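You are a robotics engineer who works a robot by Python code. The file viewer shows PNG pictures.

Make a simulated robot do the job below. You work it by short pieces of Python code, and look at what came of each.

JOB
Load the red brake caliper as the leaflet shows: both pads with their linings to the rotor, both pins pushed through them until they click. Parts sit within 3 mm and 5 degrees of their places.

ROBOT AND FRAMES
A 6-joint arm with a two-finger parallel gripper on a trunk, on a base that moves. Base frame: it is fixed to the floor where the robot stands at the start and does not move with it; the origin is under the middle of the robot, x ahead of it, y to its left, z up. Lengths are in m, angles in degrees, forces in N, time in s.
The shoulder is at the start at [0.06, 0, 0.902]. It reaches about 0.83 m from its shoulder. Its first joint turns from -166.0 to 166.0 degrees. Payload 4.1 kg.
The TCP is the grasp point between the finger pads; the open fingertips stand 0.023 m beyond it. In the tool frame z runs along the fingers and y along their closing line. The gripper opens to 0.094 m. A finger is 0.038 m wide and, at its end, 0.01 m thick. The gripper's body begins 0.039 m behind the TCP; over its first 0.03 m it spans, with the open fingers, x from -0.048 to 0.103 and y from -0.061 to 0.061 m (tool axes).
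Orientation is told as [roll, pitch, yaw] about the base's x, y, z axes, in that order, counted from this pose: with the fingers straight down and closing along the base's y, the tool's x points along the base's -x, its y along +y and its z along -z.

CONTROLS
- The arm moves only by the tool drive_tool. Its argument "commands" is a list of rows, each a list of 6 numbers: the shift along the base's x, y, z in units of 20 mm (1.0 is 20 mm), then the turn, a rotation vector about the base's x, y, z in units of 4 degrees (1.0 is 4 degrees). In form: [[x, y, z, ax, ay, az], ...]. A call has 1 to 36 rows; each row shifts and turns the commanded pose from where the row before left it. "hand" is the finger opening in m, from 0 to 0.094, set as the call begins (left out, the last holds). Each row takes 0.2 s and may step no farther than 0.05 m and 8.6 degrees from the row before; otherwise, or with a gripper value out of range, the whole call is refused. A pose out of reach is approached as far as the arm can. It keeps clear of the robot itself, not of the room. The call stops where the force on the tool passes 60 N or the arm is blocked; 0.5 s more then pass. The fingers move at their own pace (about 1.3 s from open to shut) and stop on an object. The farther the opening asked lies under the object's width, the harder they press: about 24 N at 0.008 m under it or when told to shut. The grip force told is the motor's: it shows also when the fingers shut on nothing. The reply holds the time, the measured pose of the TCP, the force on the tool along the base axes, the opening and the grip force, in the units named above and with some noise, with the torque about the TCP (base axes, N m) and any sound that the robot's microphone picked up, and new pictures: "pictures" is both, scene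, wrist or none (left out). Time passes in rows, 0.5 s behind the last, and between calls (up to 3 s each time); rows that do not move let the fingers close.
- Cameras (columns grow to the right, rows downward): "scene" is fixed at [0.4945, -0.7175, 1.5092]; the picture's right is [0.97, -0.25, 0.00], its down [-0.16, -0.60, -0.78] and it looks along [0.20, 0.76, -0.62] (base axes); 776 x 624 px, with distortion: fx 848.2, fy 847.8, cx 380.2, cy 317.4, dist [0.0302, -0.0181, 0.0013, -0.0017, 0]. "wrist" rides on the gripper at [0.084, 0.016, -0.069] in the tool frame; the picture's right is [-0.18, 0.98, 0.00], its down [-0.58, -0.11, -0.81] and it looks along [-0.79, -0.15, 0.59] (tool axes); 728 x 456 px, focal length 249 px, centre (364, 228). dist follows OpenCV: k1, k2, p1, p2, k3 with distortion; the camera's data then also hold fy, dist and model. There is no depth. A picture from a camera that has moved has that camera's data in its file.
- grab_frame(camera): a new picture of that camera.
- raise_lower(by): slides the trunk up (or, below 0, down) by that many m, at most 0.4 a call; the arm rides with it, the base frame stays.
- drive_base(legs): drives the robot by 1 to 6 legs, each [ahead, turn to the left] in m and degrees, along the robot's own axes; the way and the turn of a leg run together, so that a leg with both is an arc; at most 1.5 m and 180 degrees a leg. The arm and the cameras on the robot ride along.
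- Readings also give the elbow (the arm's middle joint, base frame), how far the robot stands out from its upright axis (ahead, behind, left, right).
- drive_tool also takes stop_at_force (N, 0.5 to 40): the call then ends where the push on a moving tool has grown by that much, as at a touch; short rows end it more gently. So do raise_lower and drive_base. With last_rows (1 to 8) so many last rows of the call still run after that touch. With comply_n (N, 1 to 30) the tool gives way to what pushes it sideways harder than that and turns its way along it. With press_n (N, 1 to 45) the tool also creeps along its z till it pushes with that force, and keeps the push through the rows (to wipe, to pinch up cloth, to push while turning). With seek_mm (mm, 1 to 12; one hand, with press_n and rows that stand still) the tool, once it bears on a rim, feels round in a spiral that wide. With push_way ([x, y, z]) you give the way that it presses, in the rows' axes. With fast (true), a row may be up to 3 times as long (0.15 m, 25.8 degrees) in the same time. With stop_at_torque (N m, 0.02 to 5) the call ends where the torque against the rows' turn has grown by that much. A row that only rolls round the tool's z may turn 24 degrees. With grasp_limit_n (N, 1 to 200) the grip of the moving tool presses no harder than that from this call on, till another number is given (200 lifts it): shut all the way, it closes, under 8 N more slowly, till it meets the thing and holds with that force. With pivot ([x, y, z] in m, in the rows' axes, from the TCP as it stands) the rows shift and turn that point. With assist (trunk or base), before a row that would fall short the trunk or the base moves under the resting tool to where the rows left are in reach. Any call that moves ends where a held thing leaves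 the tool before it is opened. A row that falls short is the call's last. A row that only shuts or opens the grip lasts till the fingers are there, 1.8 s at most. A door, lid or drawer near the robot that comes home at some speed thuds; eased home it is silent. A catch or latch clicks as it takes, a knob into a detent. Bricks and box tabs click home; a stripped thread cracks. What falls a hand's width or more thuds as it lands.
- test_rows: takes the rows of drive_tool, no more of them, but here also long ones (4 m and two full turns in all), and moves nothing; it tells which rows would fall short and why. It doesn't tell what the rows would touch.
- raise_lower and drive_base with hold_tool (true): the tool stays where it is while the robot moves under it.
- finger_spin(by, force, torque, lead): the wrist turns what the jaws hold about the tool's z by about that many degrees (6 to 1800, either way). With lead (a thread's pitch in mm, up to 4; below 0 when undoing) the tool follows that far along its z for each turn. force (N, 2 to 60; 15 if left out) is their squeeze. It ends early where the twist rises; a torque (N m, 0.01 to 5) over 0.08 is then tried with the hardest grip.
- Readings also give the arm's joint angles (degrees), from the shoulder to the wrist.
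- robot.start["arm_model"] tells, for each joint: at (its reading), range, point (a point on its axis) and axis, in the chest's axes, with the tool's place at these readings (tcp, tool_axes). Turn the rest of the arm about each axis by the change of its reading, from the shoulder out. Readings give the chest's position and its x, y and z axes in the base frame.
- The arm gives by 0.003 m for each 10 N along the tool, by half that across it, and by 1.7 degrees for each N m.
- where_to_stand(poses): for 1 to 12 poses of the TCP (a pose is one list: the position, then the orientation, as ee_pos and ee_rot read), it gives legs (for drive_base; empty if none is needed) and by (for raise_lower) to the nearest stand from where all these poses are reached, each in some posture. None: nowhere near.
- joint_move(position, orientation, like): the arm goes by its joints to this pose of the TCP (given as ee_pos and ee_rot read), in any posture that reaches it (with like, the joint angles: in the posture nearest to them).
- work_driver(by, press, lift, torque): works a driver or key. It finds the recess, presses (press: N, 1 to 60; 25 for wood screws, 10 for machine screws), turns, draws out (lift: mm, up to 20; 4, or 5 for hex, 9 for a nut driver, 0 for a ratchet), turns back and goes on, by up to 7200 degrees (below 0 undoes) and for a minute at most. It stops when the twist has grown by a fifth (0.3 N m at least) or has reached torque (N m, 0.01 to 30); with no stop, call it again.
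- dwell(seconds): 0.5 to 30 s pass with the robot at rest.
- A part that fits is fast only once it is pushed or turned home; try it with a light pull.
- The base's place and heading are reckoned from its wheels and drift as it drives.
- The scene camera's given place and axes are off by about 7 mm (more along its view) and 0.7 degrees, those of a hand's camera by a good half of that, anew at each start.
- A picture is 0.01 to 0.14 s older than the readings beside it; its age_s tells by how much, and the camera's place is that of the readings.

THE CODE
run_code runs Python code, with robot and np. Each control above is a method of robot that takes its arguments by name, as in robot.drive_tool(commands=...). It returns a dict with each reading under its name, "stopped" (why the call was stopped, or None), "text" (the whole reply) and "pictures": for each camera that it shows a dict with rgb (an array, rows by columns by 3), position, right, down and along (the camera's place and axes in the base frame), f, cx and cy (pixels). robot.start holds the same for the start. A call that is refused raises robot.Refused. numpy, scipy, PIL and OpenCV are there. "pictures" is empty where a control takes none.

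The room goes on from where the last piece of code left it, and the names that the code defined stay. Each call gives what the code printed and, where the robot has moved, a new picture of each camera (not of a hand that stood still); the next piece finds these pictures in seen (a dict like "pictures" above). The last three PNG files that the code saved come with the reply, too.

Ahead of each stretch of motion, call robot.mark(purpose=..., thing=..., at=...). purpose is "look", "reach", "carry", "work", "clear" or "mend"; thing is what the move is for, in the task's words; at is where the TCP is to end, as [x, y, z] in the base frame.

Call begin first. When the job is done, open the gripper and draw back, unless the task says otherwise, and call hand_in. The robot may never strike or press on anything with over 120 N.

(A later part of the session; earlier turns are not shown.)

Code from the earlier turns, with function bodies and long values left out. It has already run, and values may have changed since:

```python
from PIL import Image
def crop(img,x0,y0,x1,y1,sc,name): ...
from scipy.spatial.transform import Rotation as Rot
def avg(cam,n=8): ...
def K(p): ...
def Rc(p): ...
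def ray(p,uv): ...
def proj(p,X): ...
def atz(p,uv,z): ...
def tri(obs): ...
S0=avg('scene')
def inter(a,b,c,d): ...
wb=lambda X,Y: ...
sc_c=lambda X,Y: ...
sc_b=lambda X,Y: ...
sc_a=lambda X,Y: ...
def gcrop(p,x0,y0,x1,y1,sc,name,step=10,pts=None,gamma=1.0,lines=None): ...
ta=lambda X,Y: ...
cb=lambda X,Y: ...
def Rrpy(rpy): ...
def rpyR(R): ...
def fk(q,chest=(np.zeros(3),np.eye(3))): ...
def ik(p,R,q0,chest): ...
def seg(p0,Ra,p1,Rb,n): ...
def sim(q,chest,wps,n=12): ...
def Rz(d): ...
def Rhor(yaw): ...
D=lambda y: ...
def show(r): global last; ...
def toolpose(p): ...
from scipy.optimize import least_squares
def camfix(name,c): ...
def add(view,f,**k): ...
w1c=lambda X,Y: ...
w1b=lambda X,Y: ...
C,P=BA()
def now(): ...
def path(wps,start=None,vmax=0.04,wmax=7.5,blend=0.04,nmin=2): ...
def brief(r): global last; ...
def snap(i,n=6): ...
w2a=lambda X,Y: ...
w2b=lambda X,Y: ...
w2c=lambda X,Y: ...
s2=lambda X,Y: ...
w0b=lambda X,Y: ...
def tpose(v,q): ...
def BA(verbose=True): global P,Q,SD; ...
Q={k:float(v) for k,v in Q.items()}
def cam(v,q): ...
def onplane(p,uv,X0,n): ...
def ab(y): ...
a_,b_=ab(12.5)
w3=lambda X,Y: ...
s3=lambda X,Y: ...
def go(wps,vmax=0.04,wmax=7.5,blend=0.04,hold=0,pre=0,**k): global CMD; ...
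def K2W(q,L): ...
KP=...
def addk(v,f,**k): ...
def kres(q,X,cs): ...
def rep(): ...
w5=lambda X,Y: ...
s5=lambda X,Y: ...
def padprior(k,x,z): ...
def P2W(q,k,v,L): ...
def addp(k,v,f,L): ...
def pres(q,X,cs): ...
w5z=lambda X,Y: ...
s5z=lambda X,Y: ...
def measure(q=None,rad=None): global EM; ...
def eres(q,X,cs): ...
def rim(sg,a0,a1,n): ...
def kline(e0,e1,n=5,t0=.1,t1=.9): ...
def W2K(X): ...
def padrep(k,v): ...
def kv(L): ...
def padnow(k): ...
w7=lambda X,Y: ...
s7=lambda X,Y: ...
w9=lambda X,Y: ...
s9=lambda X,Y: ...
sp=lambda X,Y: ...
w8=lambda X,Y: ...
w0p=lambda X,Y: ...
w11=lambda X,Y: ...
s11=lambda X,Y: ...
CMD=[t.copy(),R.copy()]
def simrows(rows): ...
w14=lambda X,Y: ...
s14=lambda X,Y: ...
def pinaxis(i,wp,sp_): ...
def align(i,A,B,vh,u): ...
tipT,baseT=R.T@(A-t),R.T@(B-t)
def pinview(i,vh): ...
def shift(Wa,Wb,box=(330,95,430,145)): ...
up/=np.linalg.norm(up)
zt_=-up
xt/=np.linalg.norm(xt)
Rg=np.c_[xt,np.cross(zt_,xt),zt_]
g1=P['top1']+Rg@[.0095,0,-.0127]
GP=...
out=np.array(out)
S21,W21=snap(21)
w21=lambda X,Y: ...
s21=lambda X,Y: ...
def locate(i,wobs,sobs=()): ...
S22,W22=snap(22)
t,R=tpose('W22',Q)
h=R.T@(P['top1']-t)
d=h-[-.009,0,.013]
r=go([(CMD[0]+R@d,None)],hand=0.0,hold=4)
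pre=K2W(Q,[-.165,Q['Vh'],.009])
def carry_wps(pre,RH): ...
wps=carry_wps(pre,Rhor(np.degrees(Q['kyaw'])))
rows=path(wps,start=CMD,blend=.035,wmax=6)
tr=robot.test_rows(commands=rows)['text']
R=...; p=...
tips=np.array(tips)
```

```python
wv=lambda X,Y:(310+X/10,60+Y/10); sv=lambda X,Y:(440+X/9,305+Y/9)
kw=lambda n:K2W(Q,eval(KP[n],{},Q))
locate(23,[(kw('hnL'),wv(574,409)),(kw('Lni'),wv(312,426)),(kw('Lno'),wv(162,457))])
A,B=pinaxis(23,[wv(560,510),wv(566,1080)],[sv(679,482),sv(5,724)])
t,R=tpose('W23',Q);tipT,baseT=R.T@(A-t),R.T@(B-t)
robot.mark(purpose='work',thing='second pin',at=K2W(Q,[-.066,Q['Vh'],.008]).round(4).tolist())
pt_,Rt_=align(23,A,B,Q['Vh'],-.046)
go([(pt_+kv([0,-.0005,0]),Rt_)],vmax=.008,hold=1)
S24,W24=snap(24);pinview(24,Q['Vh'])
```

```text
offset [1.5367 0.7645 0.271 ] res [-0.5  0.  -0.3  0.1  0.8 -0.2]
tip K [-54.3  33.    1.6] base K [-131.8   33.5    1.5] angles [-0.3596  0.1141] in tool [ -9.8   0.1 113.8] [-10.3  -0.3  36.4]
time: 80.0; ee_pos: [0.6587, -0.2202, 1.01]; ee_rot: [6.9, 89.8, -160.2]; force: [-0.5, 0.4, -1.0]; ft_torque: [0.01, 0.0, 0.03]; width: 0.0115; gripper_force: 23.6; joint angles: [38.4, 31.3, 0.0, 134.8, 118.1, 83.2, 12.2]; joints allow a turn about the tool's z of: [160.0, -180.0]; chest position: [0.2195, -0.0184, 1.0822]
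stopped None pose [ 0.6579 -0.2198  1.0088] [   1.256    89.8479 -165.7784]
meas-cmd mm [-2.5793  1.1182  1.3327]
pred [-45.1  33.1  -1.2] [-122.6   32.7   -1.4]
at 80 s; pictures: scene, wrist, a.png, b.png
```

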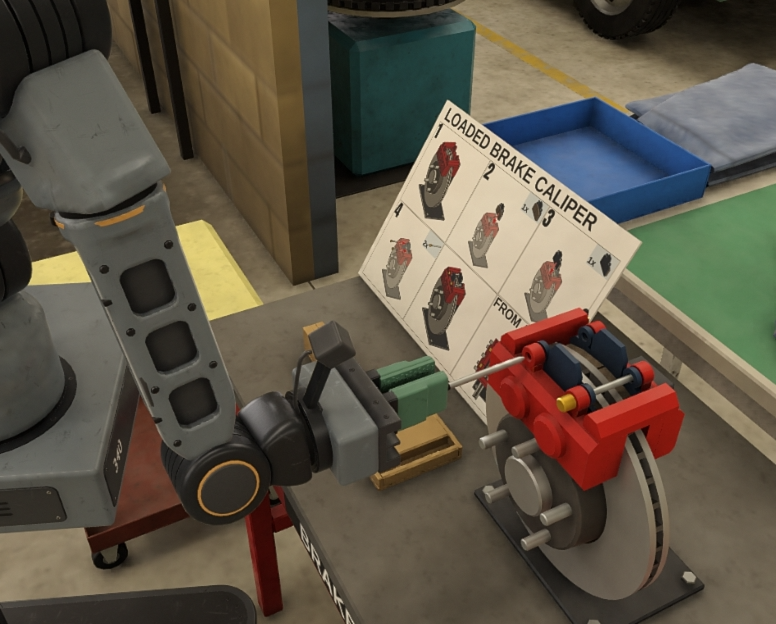

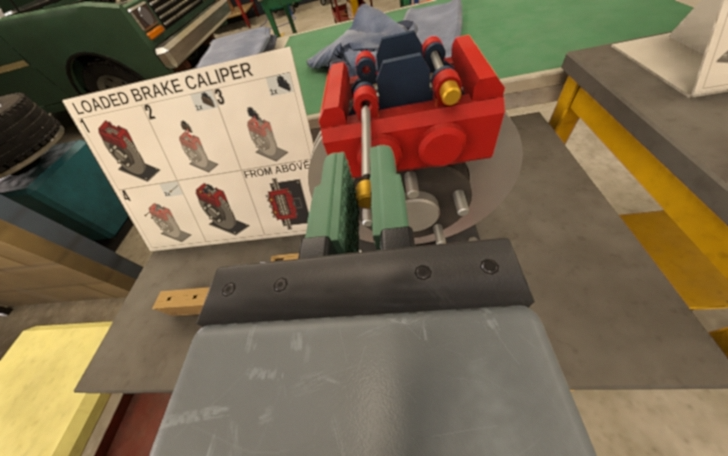

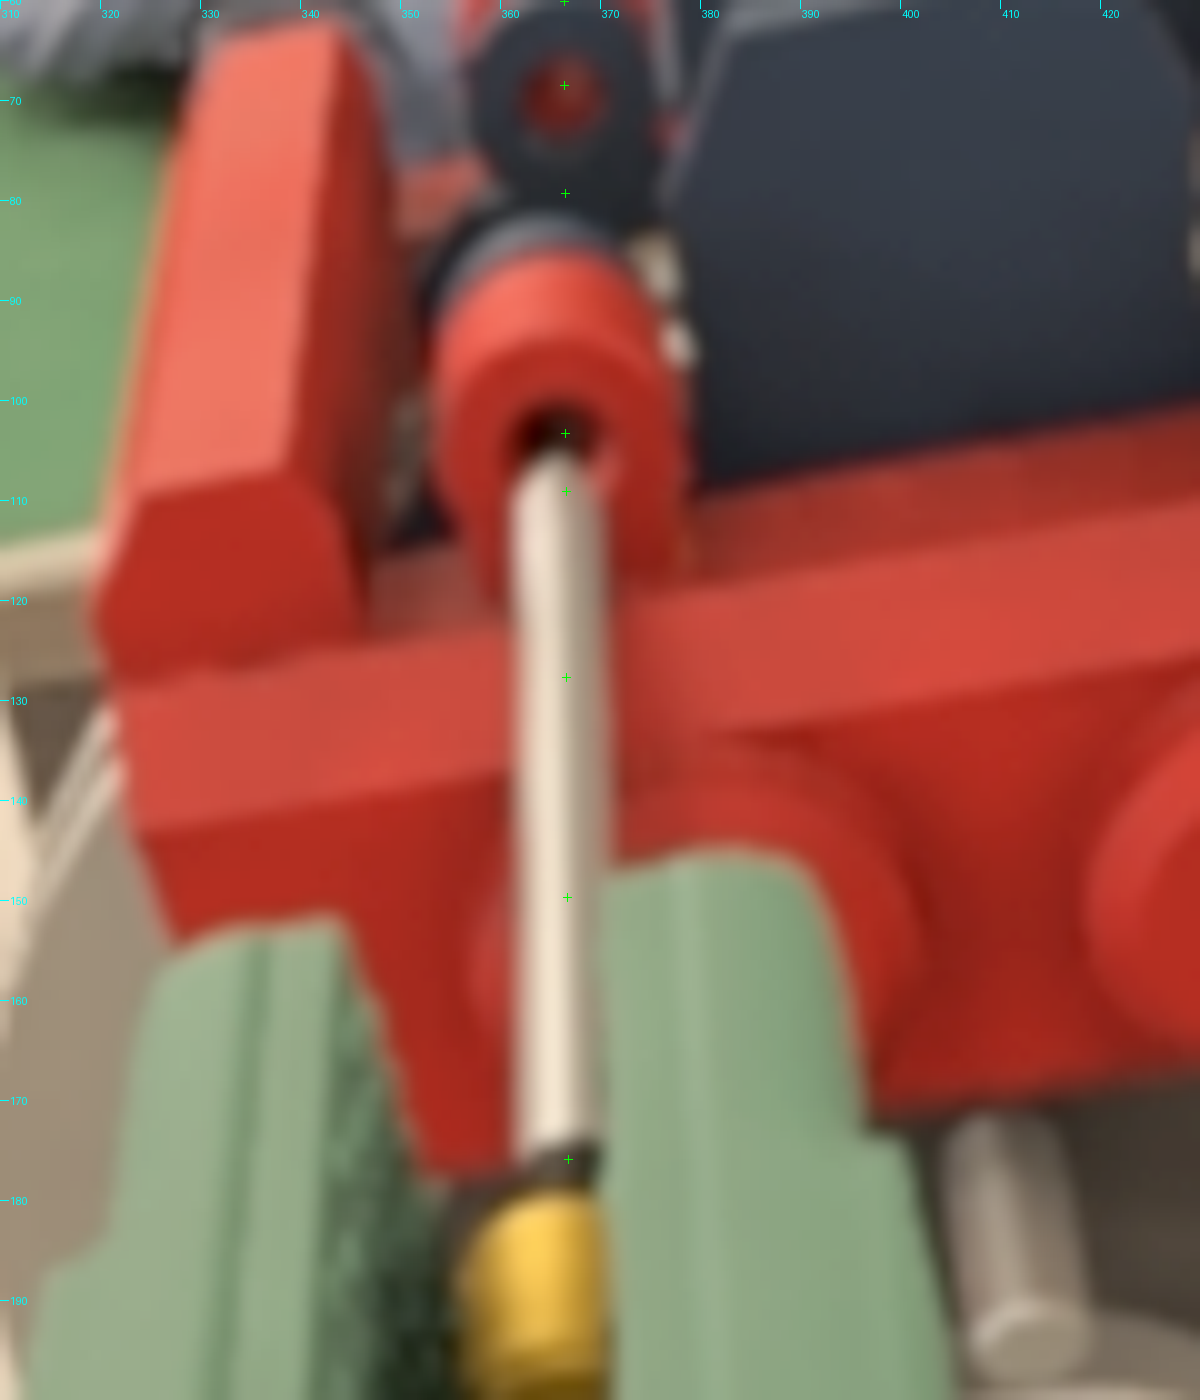

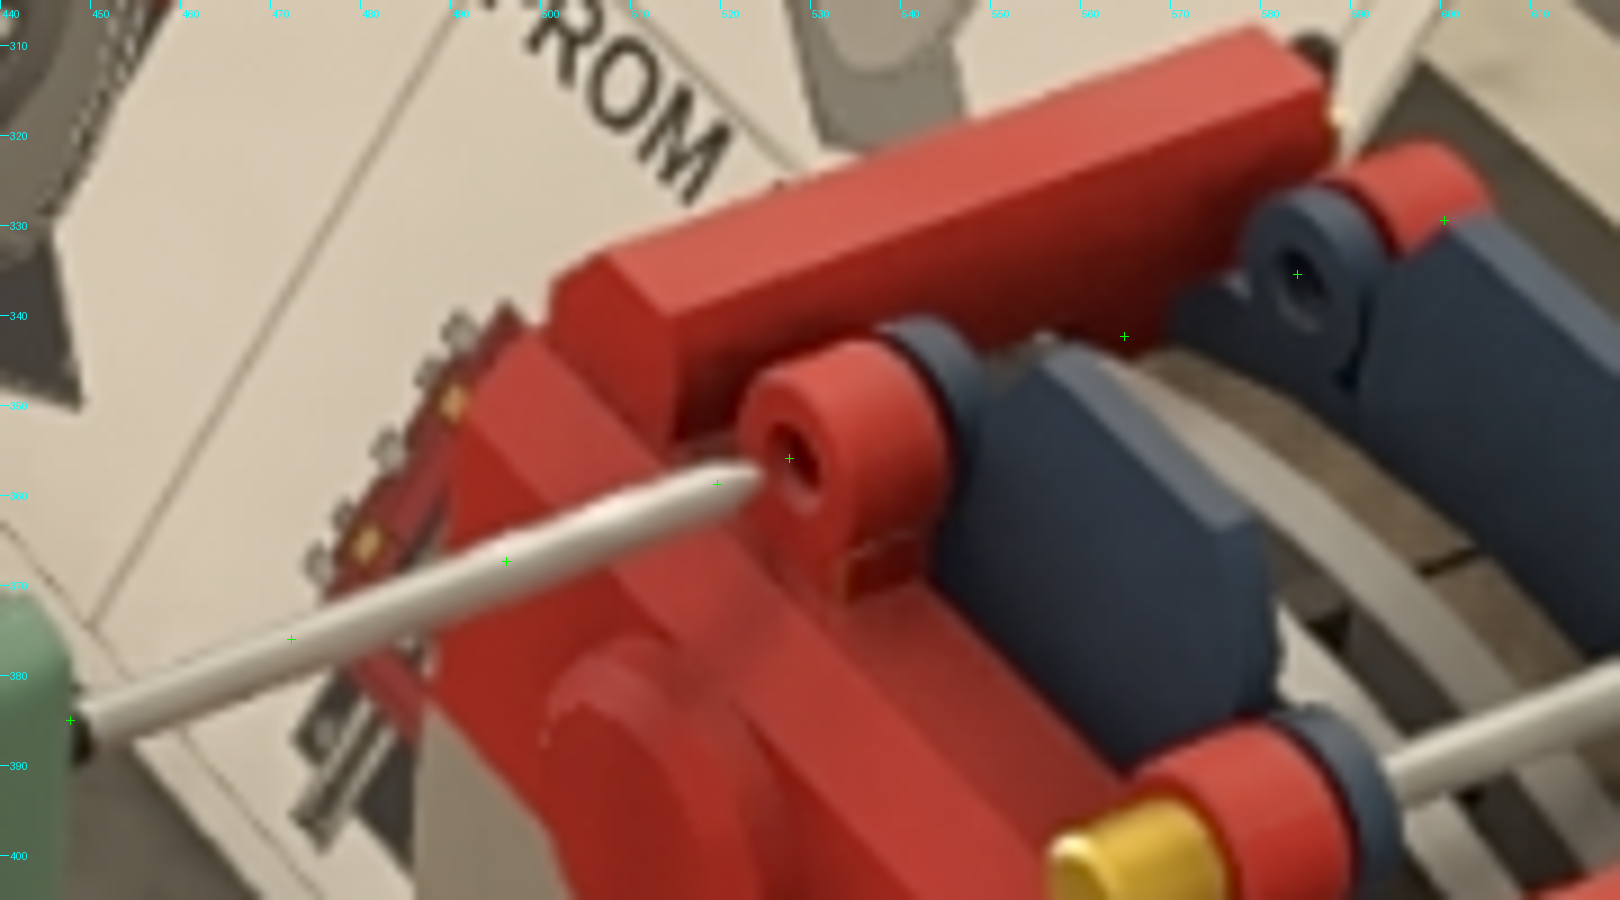

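```python
p0=CMD[0]+kv([.002,.0002,.0003])
r=go([(p0,None),(p0+kv([.0955,0,0]),None)],vmax=.0045,blend=0,stop_at_force=24)
S25,W25=snap(25);pinview(25,Q['Vh'])
gcrop(W25,310,90,430,230,10,'a.png',gamma=.8)
```

```text
time: 85.1; ee_pos: [0.7485, -0.2001, 1.0108]; ee_rot: [-12.9, 89.6, -179.8]; force: [-8.8, -0.8, 0.5]; ft_torque: [-0.01, 0.07, 0.09]; width: 0.0115; gripper_force: 24.2; joint angles: [25.5, 35.9, 0.0, 123.6, 129.7, 76.2, 15.7]; joints allow a turn about the tool's z of: [150.0, -180.0]; chest position: [0.2187, -0.0195, 1.0805]; heard: snap
stopped None pose [ 0.7488 -0.2009  1.0082] [ -10.8448   89.6792 -177.9386]
meas-cmd mm [-6.8663 -1.2257  0.4547]
pred [47.6 31.8 -2.1] [-29.8  31.6  -2.1]
at 85 s; pictures: scene, wrist, b.png, a.png
```

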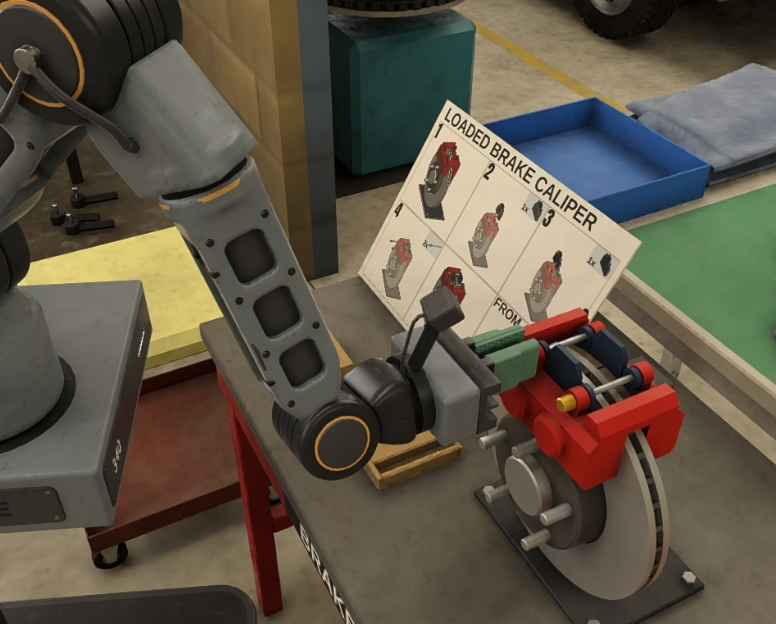

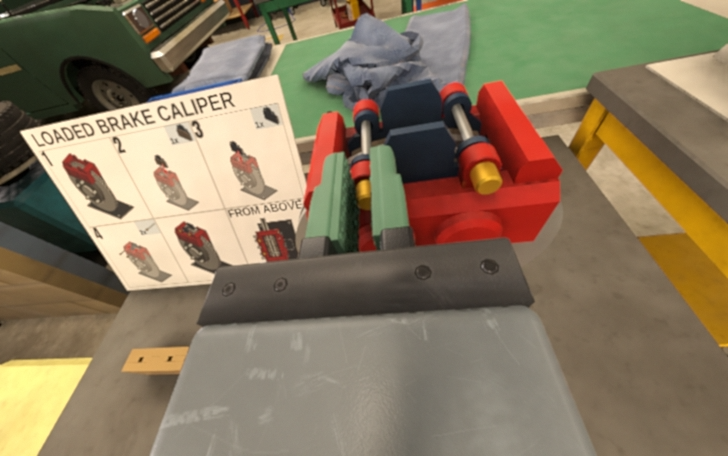

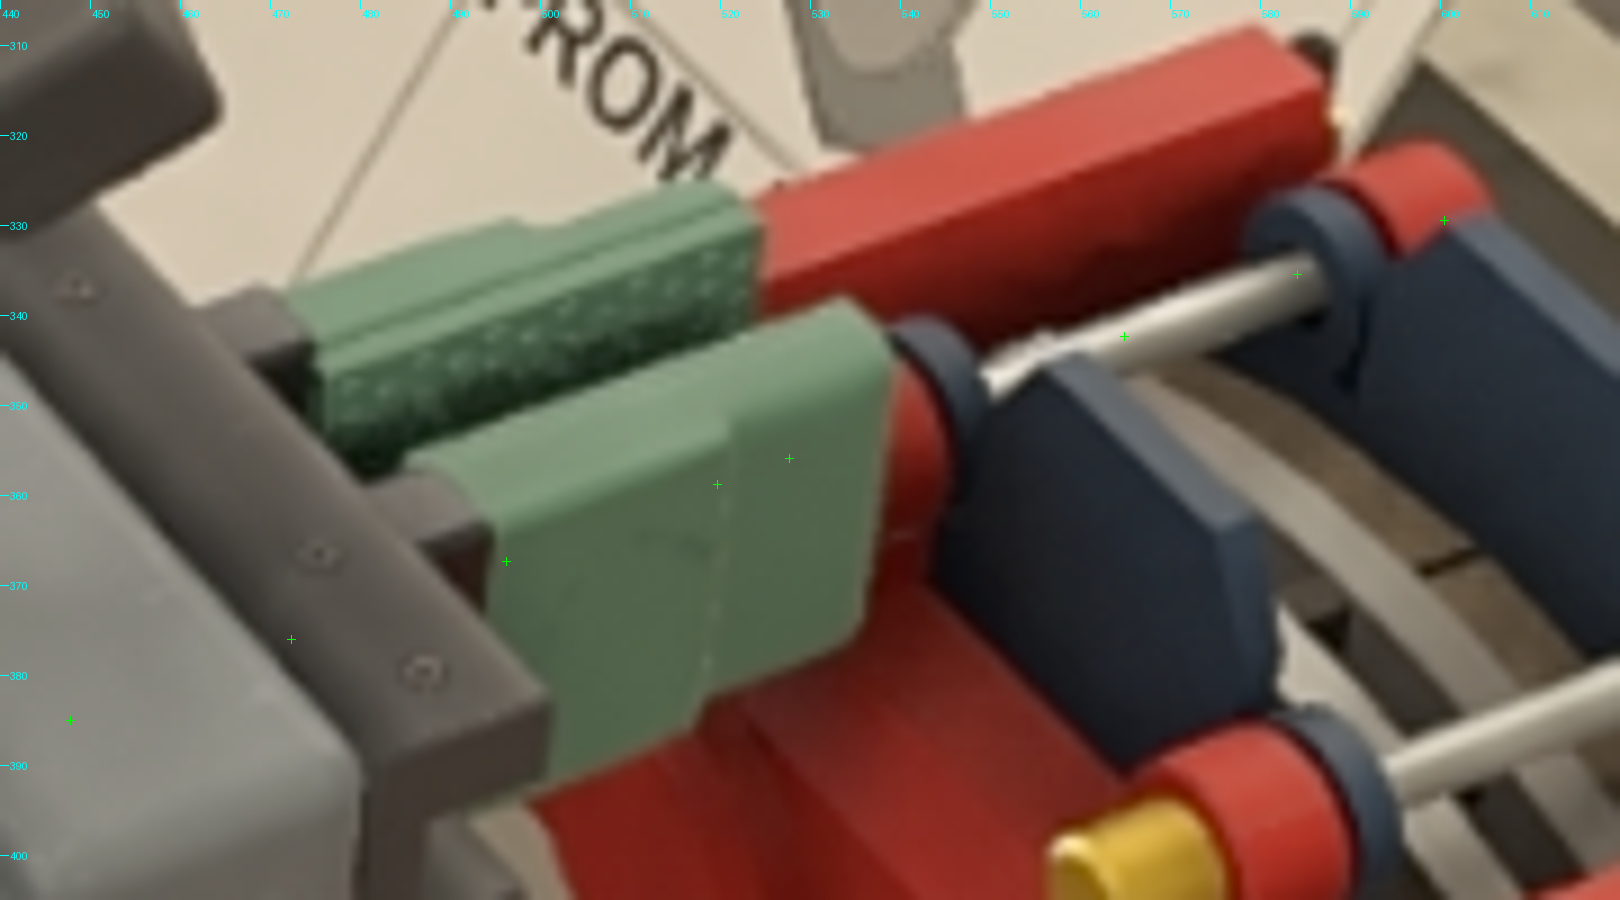

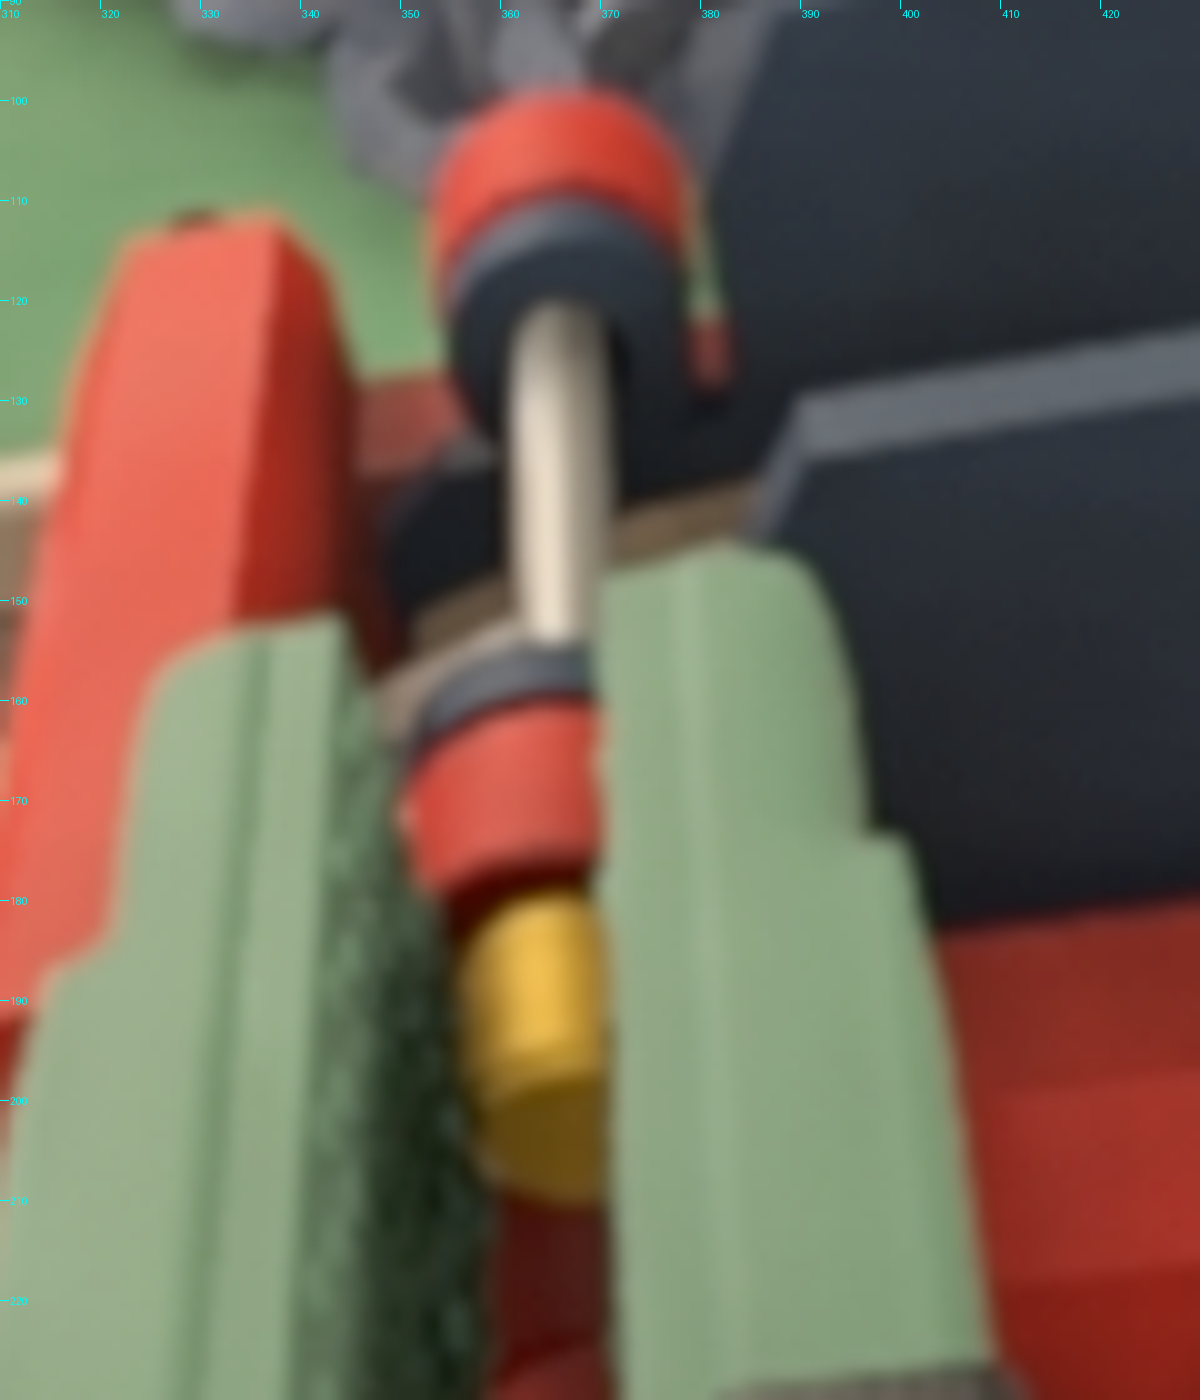

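```python
r=go([(CMD[0]+kv([-.0076,0,0]),None)],vmax=.003,hold=3)
S26,W26=snap(26)
print('shift px',shift(W25,W26),shift(W25,W26,(355,180,372,212)),shift(W25,W26,(450,140,520,200)))
```

```text
time: 86.7; ee_pos: [0.7485, -0.2002, 1.0106]; ee_rot: [28.8, 89.9, -138.1]; force: [5.5, 2.9, 0.6]; mean force: [5.37, 2.87, 0.27]; ft_torque: [0.02, -0.05, 0.0]; width: 0.0115; gripper_force: 23.8; joint angles: [25.7, 35.8, 0.0, 123.8, 129.6, 76.6, 15.5]; joints allow a turn about the tool's z of: [150.0, -180.0]; chest position: [0.2214, -0.0195, 1.0811]
stopped None pose [ 0.7485 -0.2003  1.0078] [  -9.7199   89.7874 -176.7151]
meas-cmd mm [ 0.2616  1.0216 -0.0256]
shift px [0.0356 0.2262] [0.012  0.1228] [0.0344 0.3436]
at 87 s; pictures: scene, wrist
```

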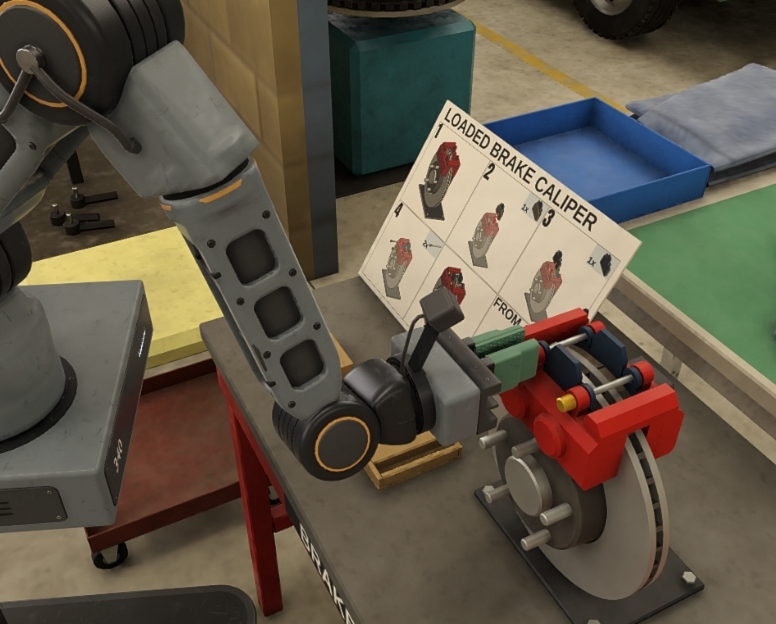

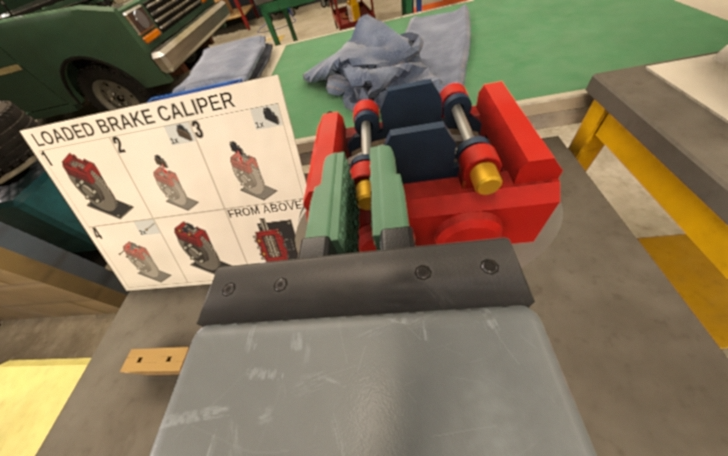

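```python
end=CMD[0]+kv([-.13,-.02,.04])
robot.mark(purpose='clear',thing='second pin',at=end.round(4).tolist())
print(robot.test_rows(commands=path([(CMD[0]+kv([-.04,0,0]),None),(end,None)],start=CMD))['text'])
r=robot.drive_tool(commands=[[0]*6],hand=0.02);brief(r)
go([(CMD[0]+kv([-.025,0,.001]),None)],vmax=.025)
go([(end,None)],hand=.094,hold=1)
S27,W27=snap(27)
Sc=cam('S27',Q)
L=[[-Q['Uo']-.012,sg*Q['Vh'],0] for sg in(-1,1)]+[[su*u,sv_*Q['tw'],Q['phz']-.0005] for su in(-1,1) for sv_ in(-1,1) for u in(.0223,.0272)]
gcrop(S27,495,300,670,430,8,'a.png',gamma=.7,pts=proj(Sc,K2W(Q,L)))
gcrop(W27,270,40,500,200,6,'b.png',gamma=.8,step=20)
Image.fromarray(np.clip(np.abs(S27['rgb'].astype(int)-S0['rgb'])*3,0,255).astype(np.uint8)).save('c.png')
```

```text
every row is in reach
time: 87.9; ee_pos: [0.7465, -0.2006, 1.0101]; ee_rot: [8.7, 89.8, -158.3]; force: [-0.7, -0.2, -0.1]; mean force: [0.79, 0.6, -0.2]; ft_torque: [0.01, 0.02, -0.01]; width: 0.0197; gripper_force: 0.1; joint angles: [25.7, 35.8, 0.0, 123.9, 129.6, 76.6, 15.5]; joints allow a turn about the tool's z of: [150.0, -180.0]; chest position: [0.2204, -0.0195, 1.0822]
stopped None pose [ 0.7472 -0.2012  1.0086] [-64.4952  89.8121 128.4873]
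time: 88.9; ee_pos: [0.7217, -0.2069, 1.011]; ee_rot: [-0.6, 89.8, -167.5]; force: [-0.6, -0.4, -0.7]; ft_torque: [0.01, -0.02, -0.02]; width: 0.0197; gripper_force: 0.1; joint angles: [29.1, 34.1, 0.0, 127.5, 126.6, 78.7, 14.7]; joints allow a turn about the tool's z of: [150.0, -180.0]; chest position: [0.2204, -0.0195, 1.0822]
stopped None pose [ 0.7208 -0.2075  1.0097] [-27.4232  89.764  165.5073]
meas-cmd mm [-3.0104 -0.7665  0.8944]
time: 90.5; ee_pos: [0.623, -0.2498, 1.0494]; ee_rot: [25.8, 89.7, -141.7]; force: [-0.1, 0.0, 0.3]; ft_torque: [0.01, 0.01, 0.02]; width: 0.0941; gripper_force: 0.1; joint angles: [46.6, 23.5, 0.0, 136.0, 109.7, 82.6, 19.1]; joints allow a turn about the tool's z of: [150.0, -190.0]; chest position: [0.2204, -0.0196, 1.0822]
stopped None pose [ 0.6234 -0.2497  1.0495] [   1.3535   89.7607 -166.2185]
meas-cmd mm [-2.2311 -0.8304  1.7275]
at 90 s; pictures: scene, wrist, a.png, b.png, c.png
```

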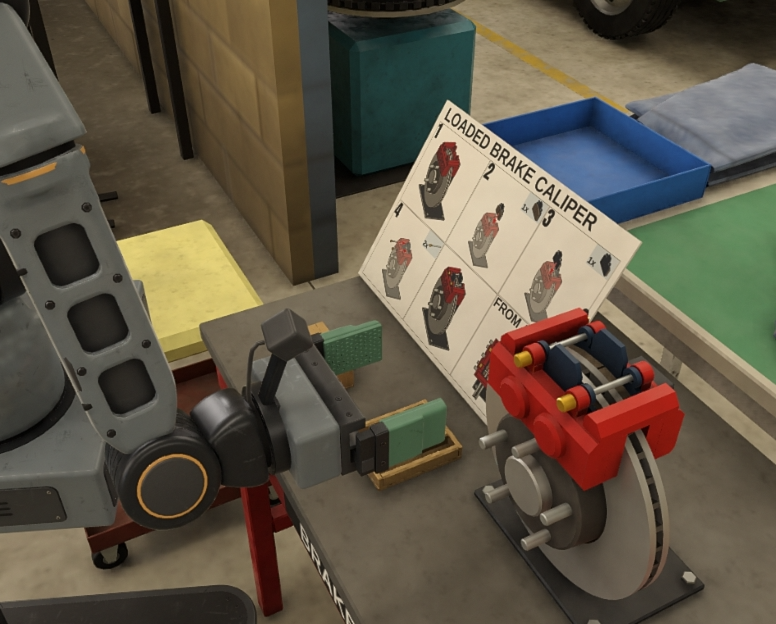

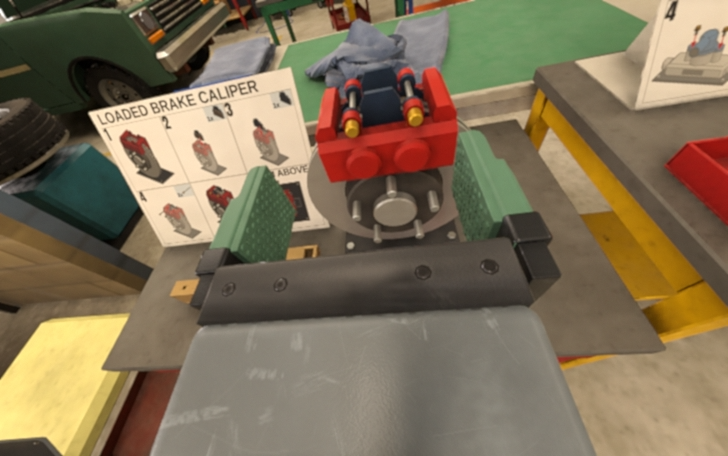

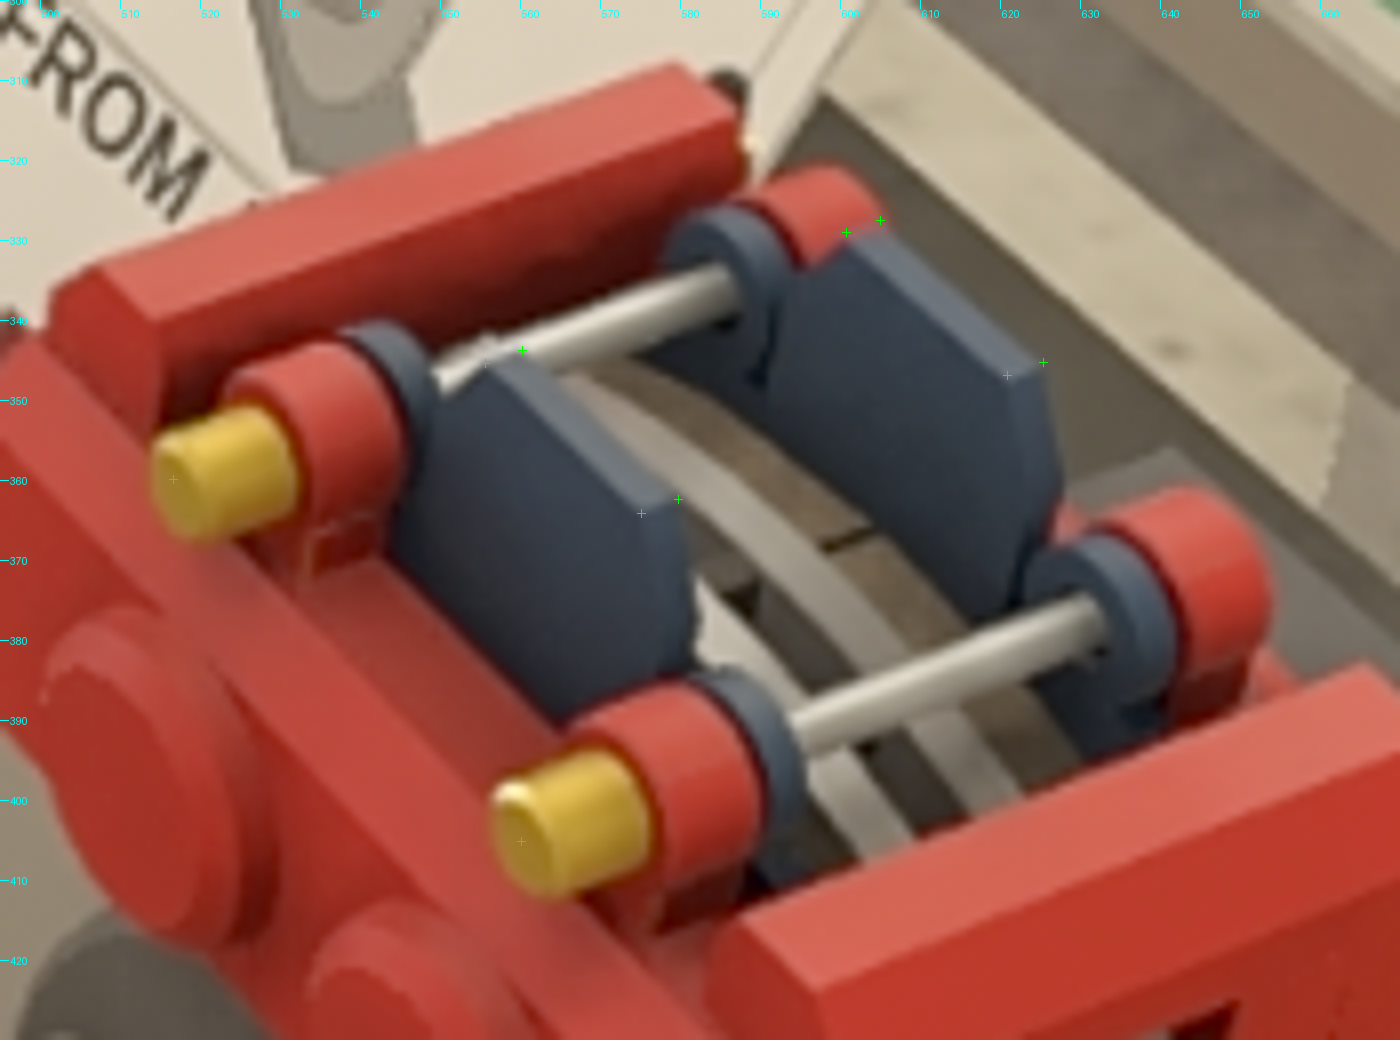

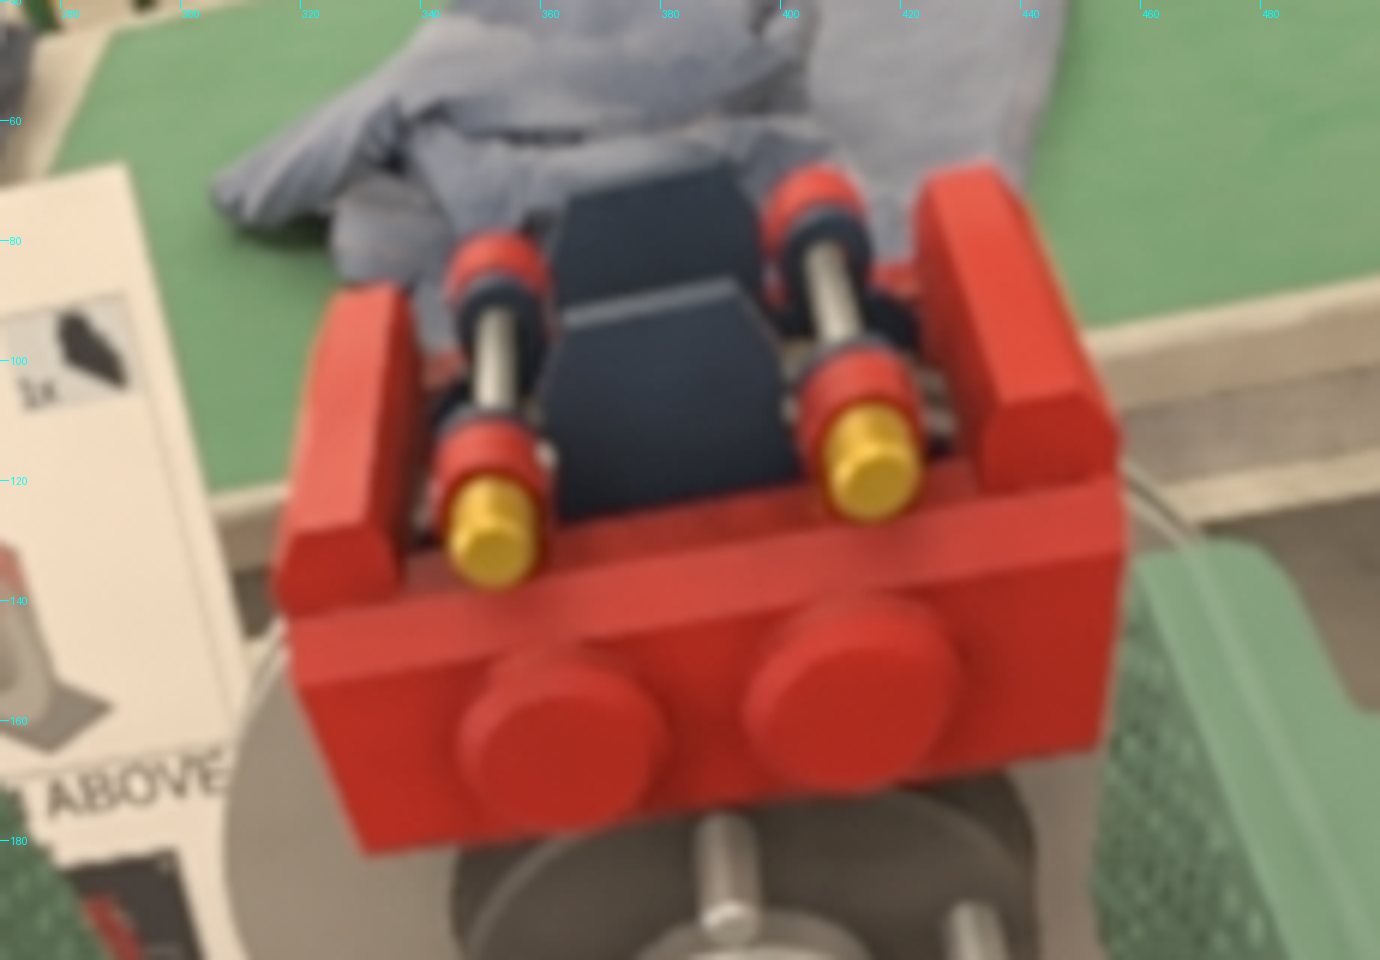

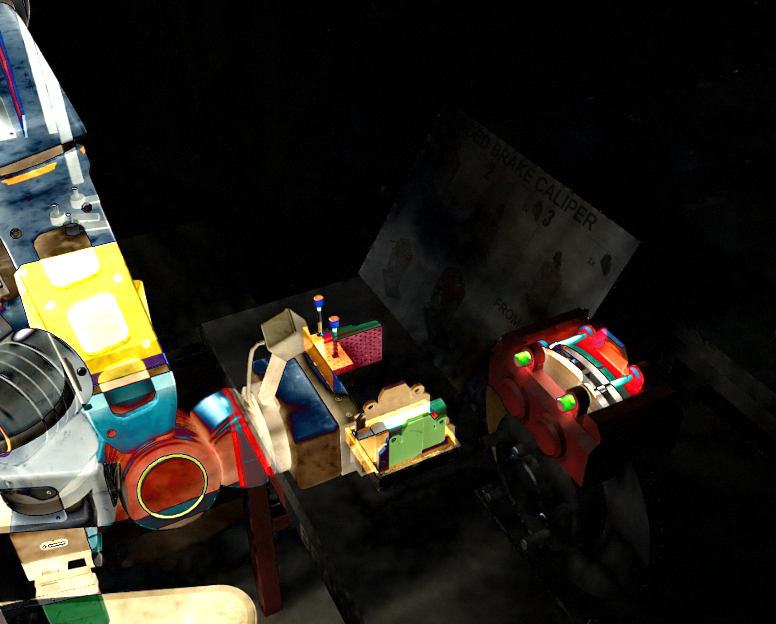

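Request:
hand_in()

```text
Handed in.
```

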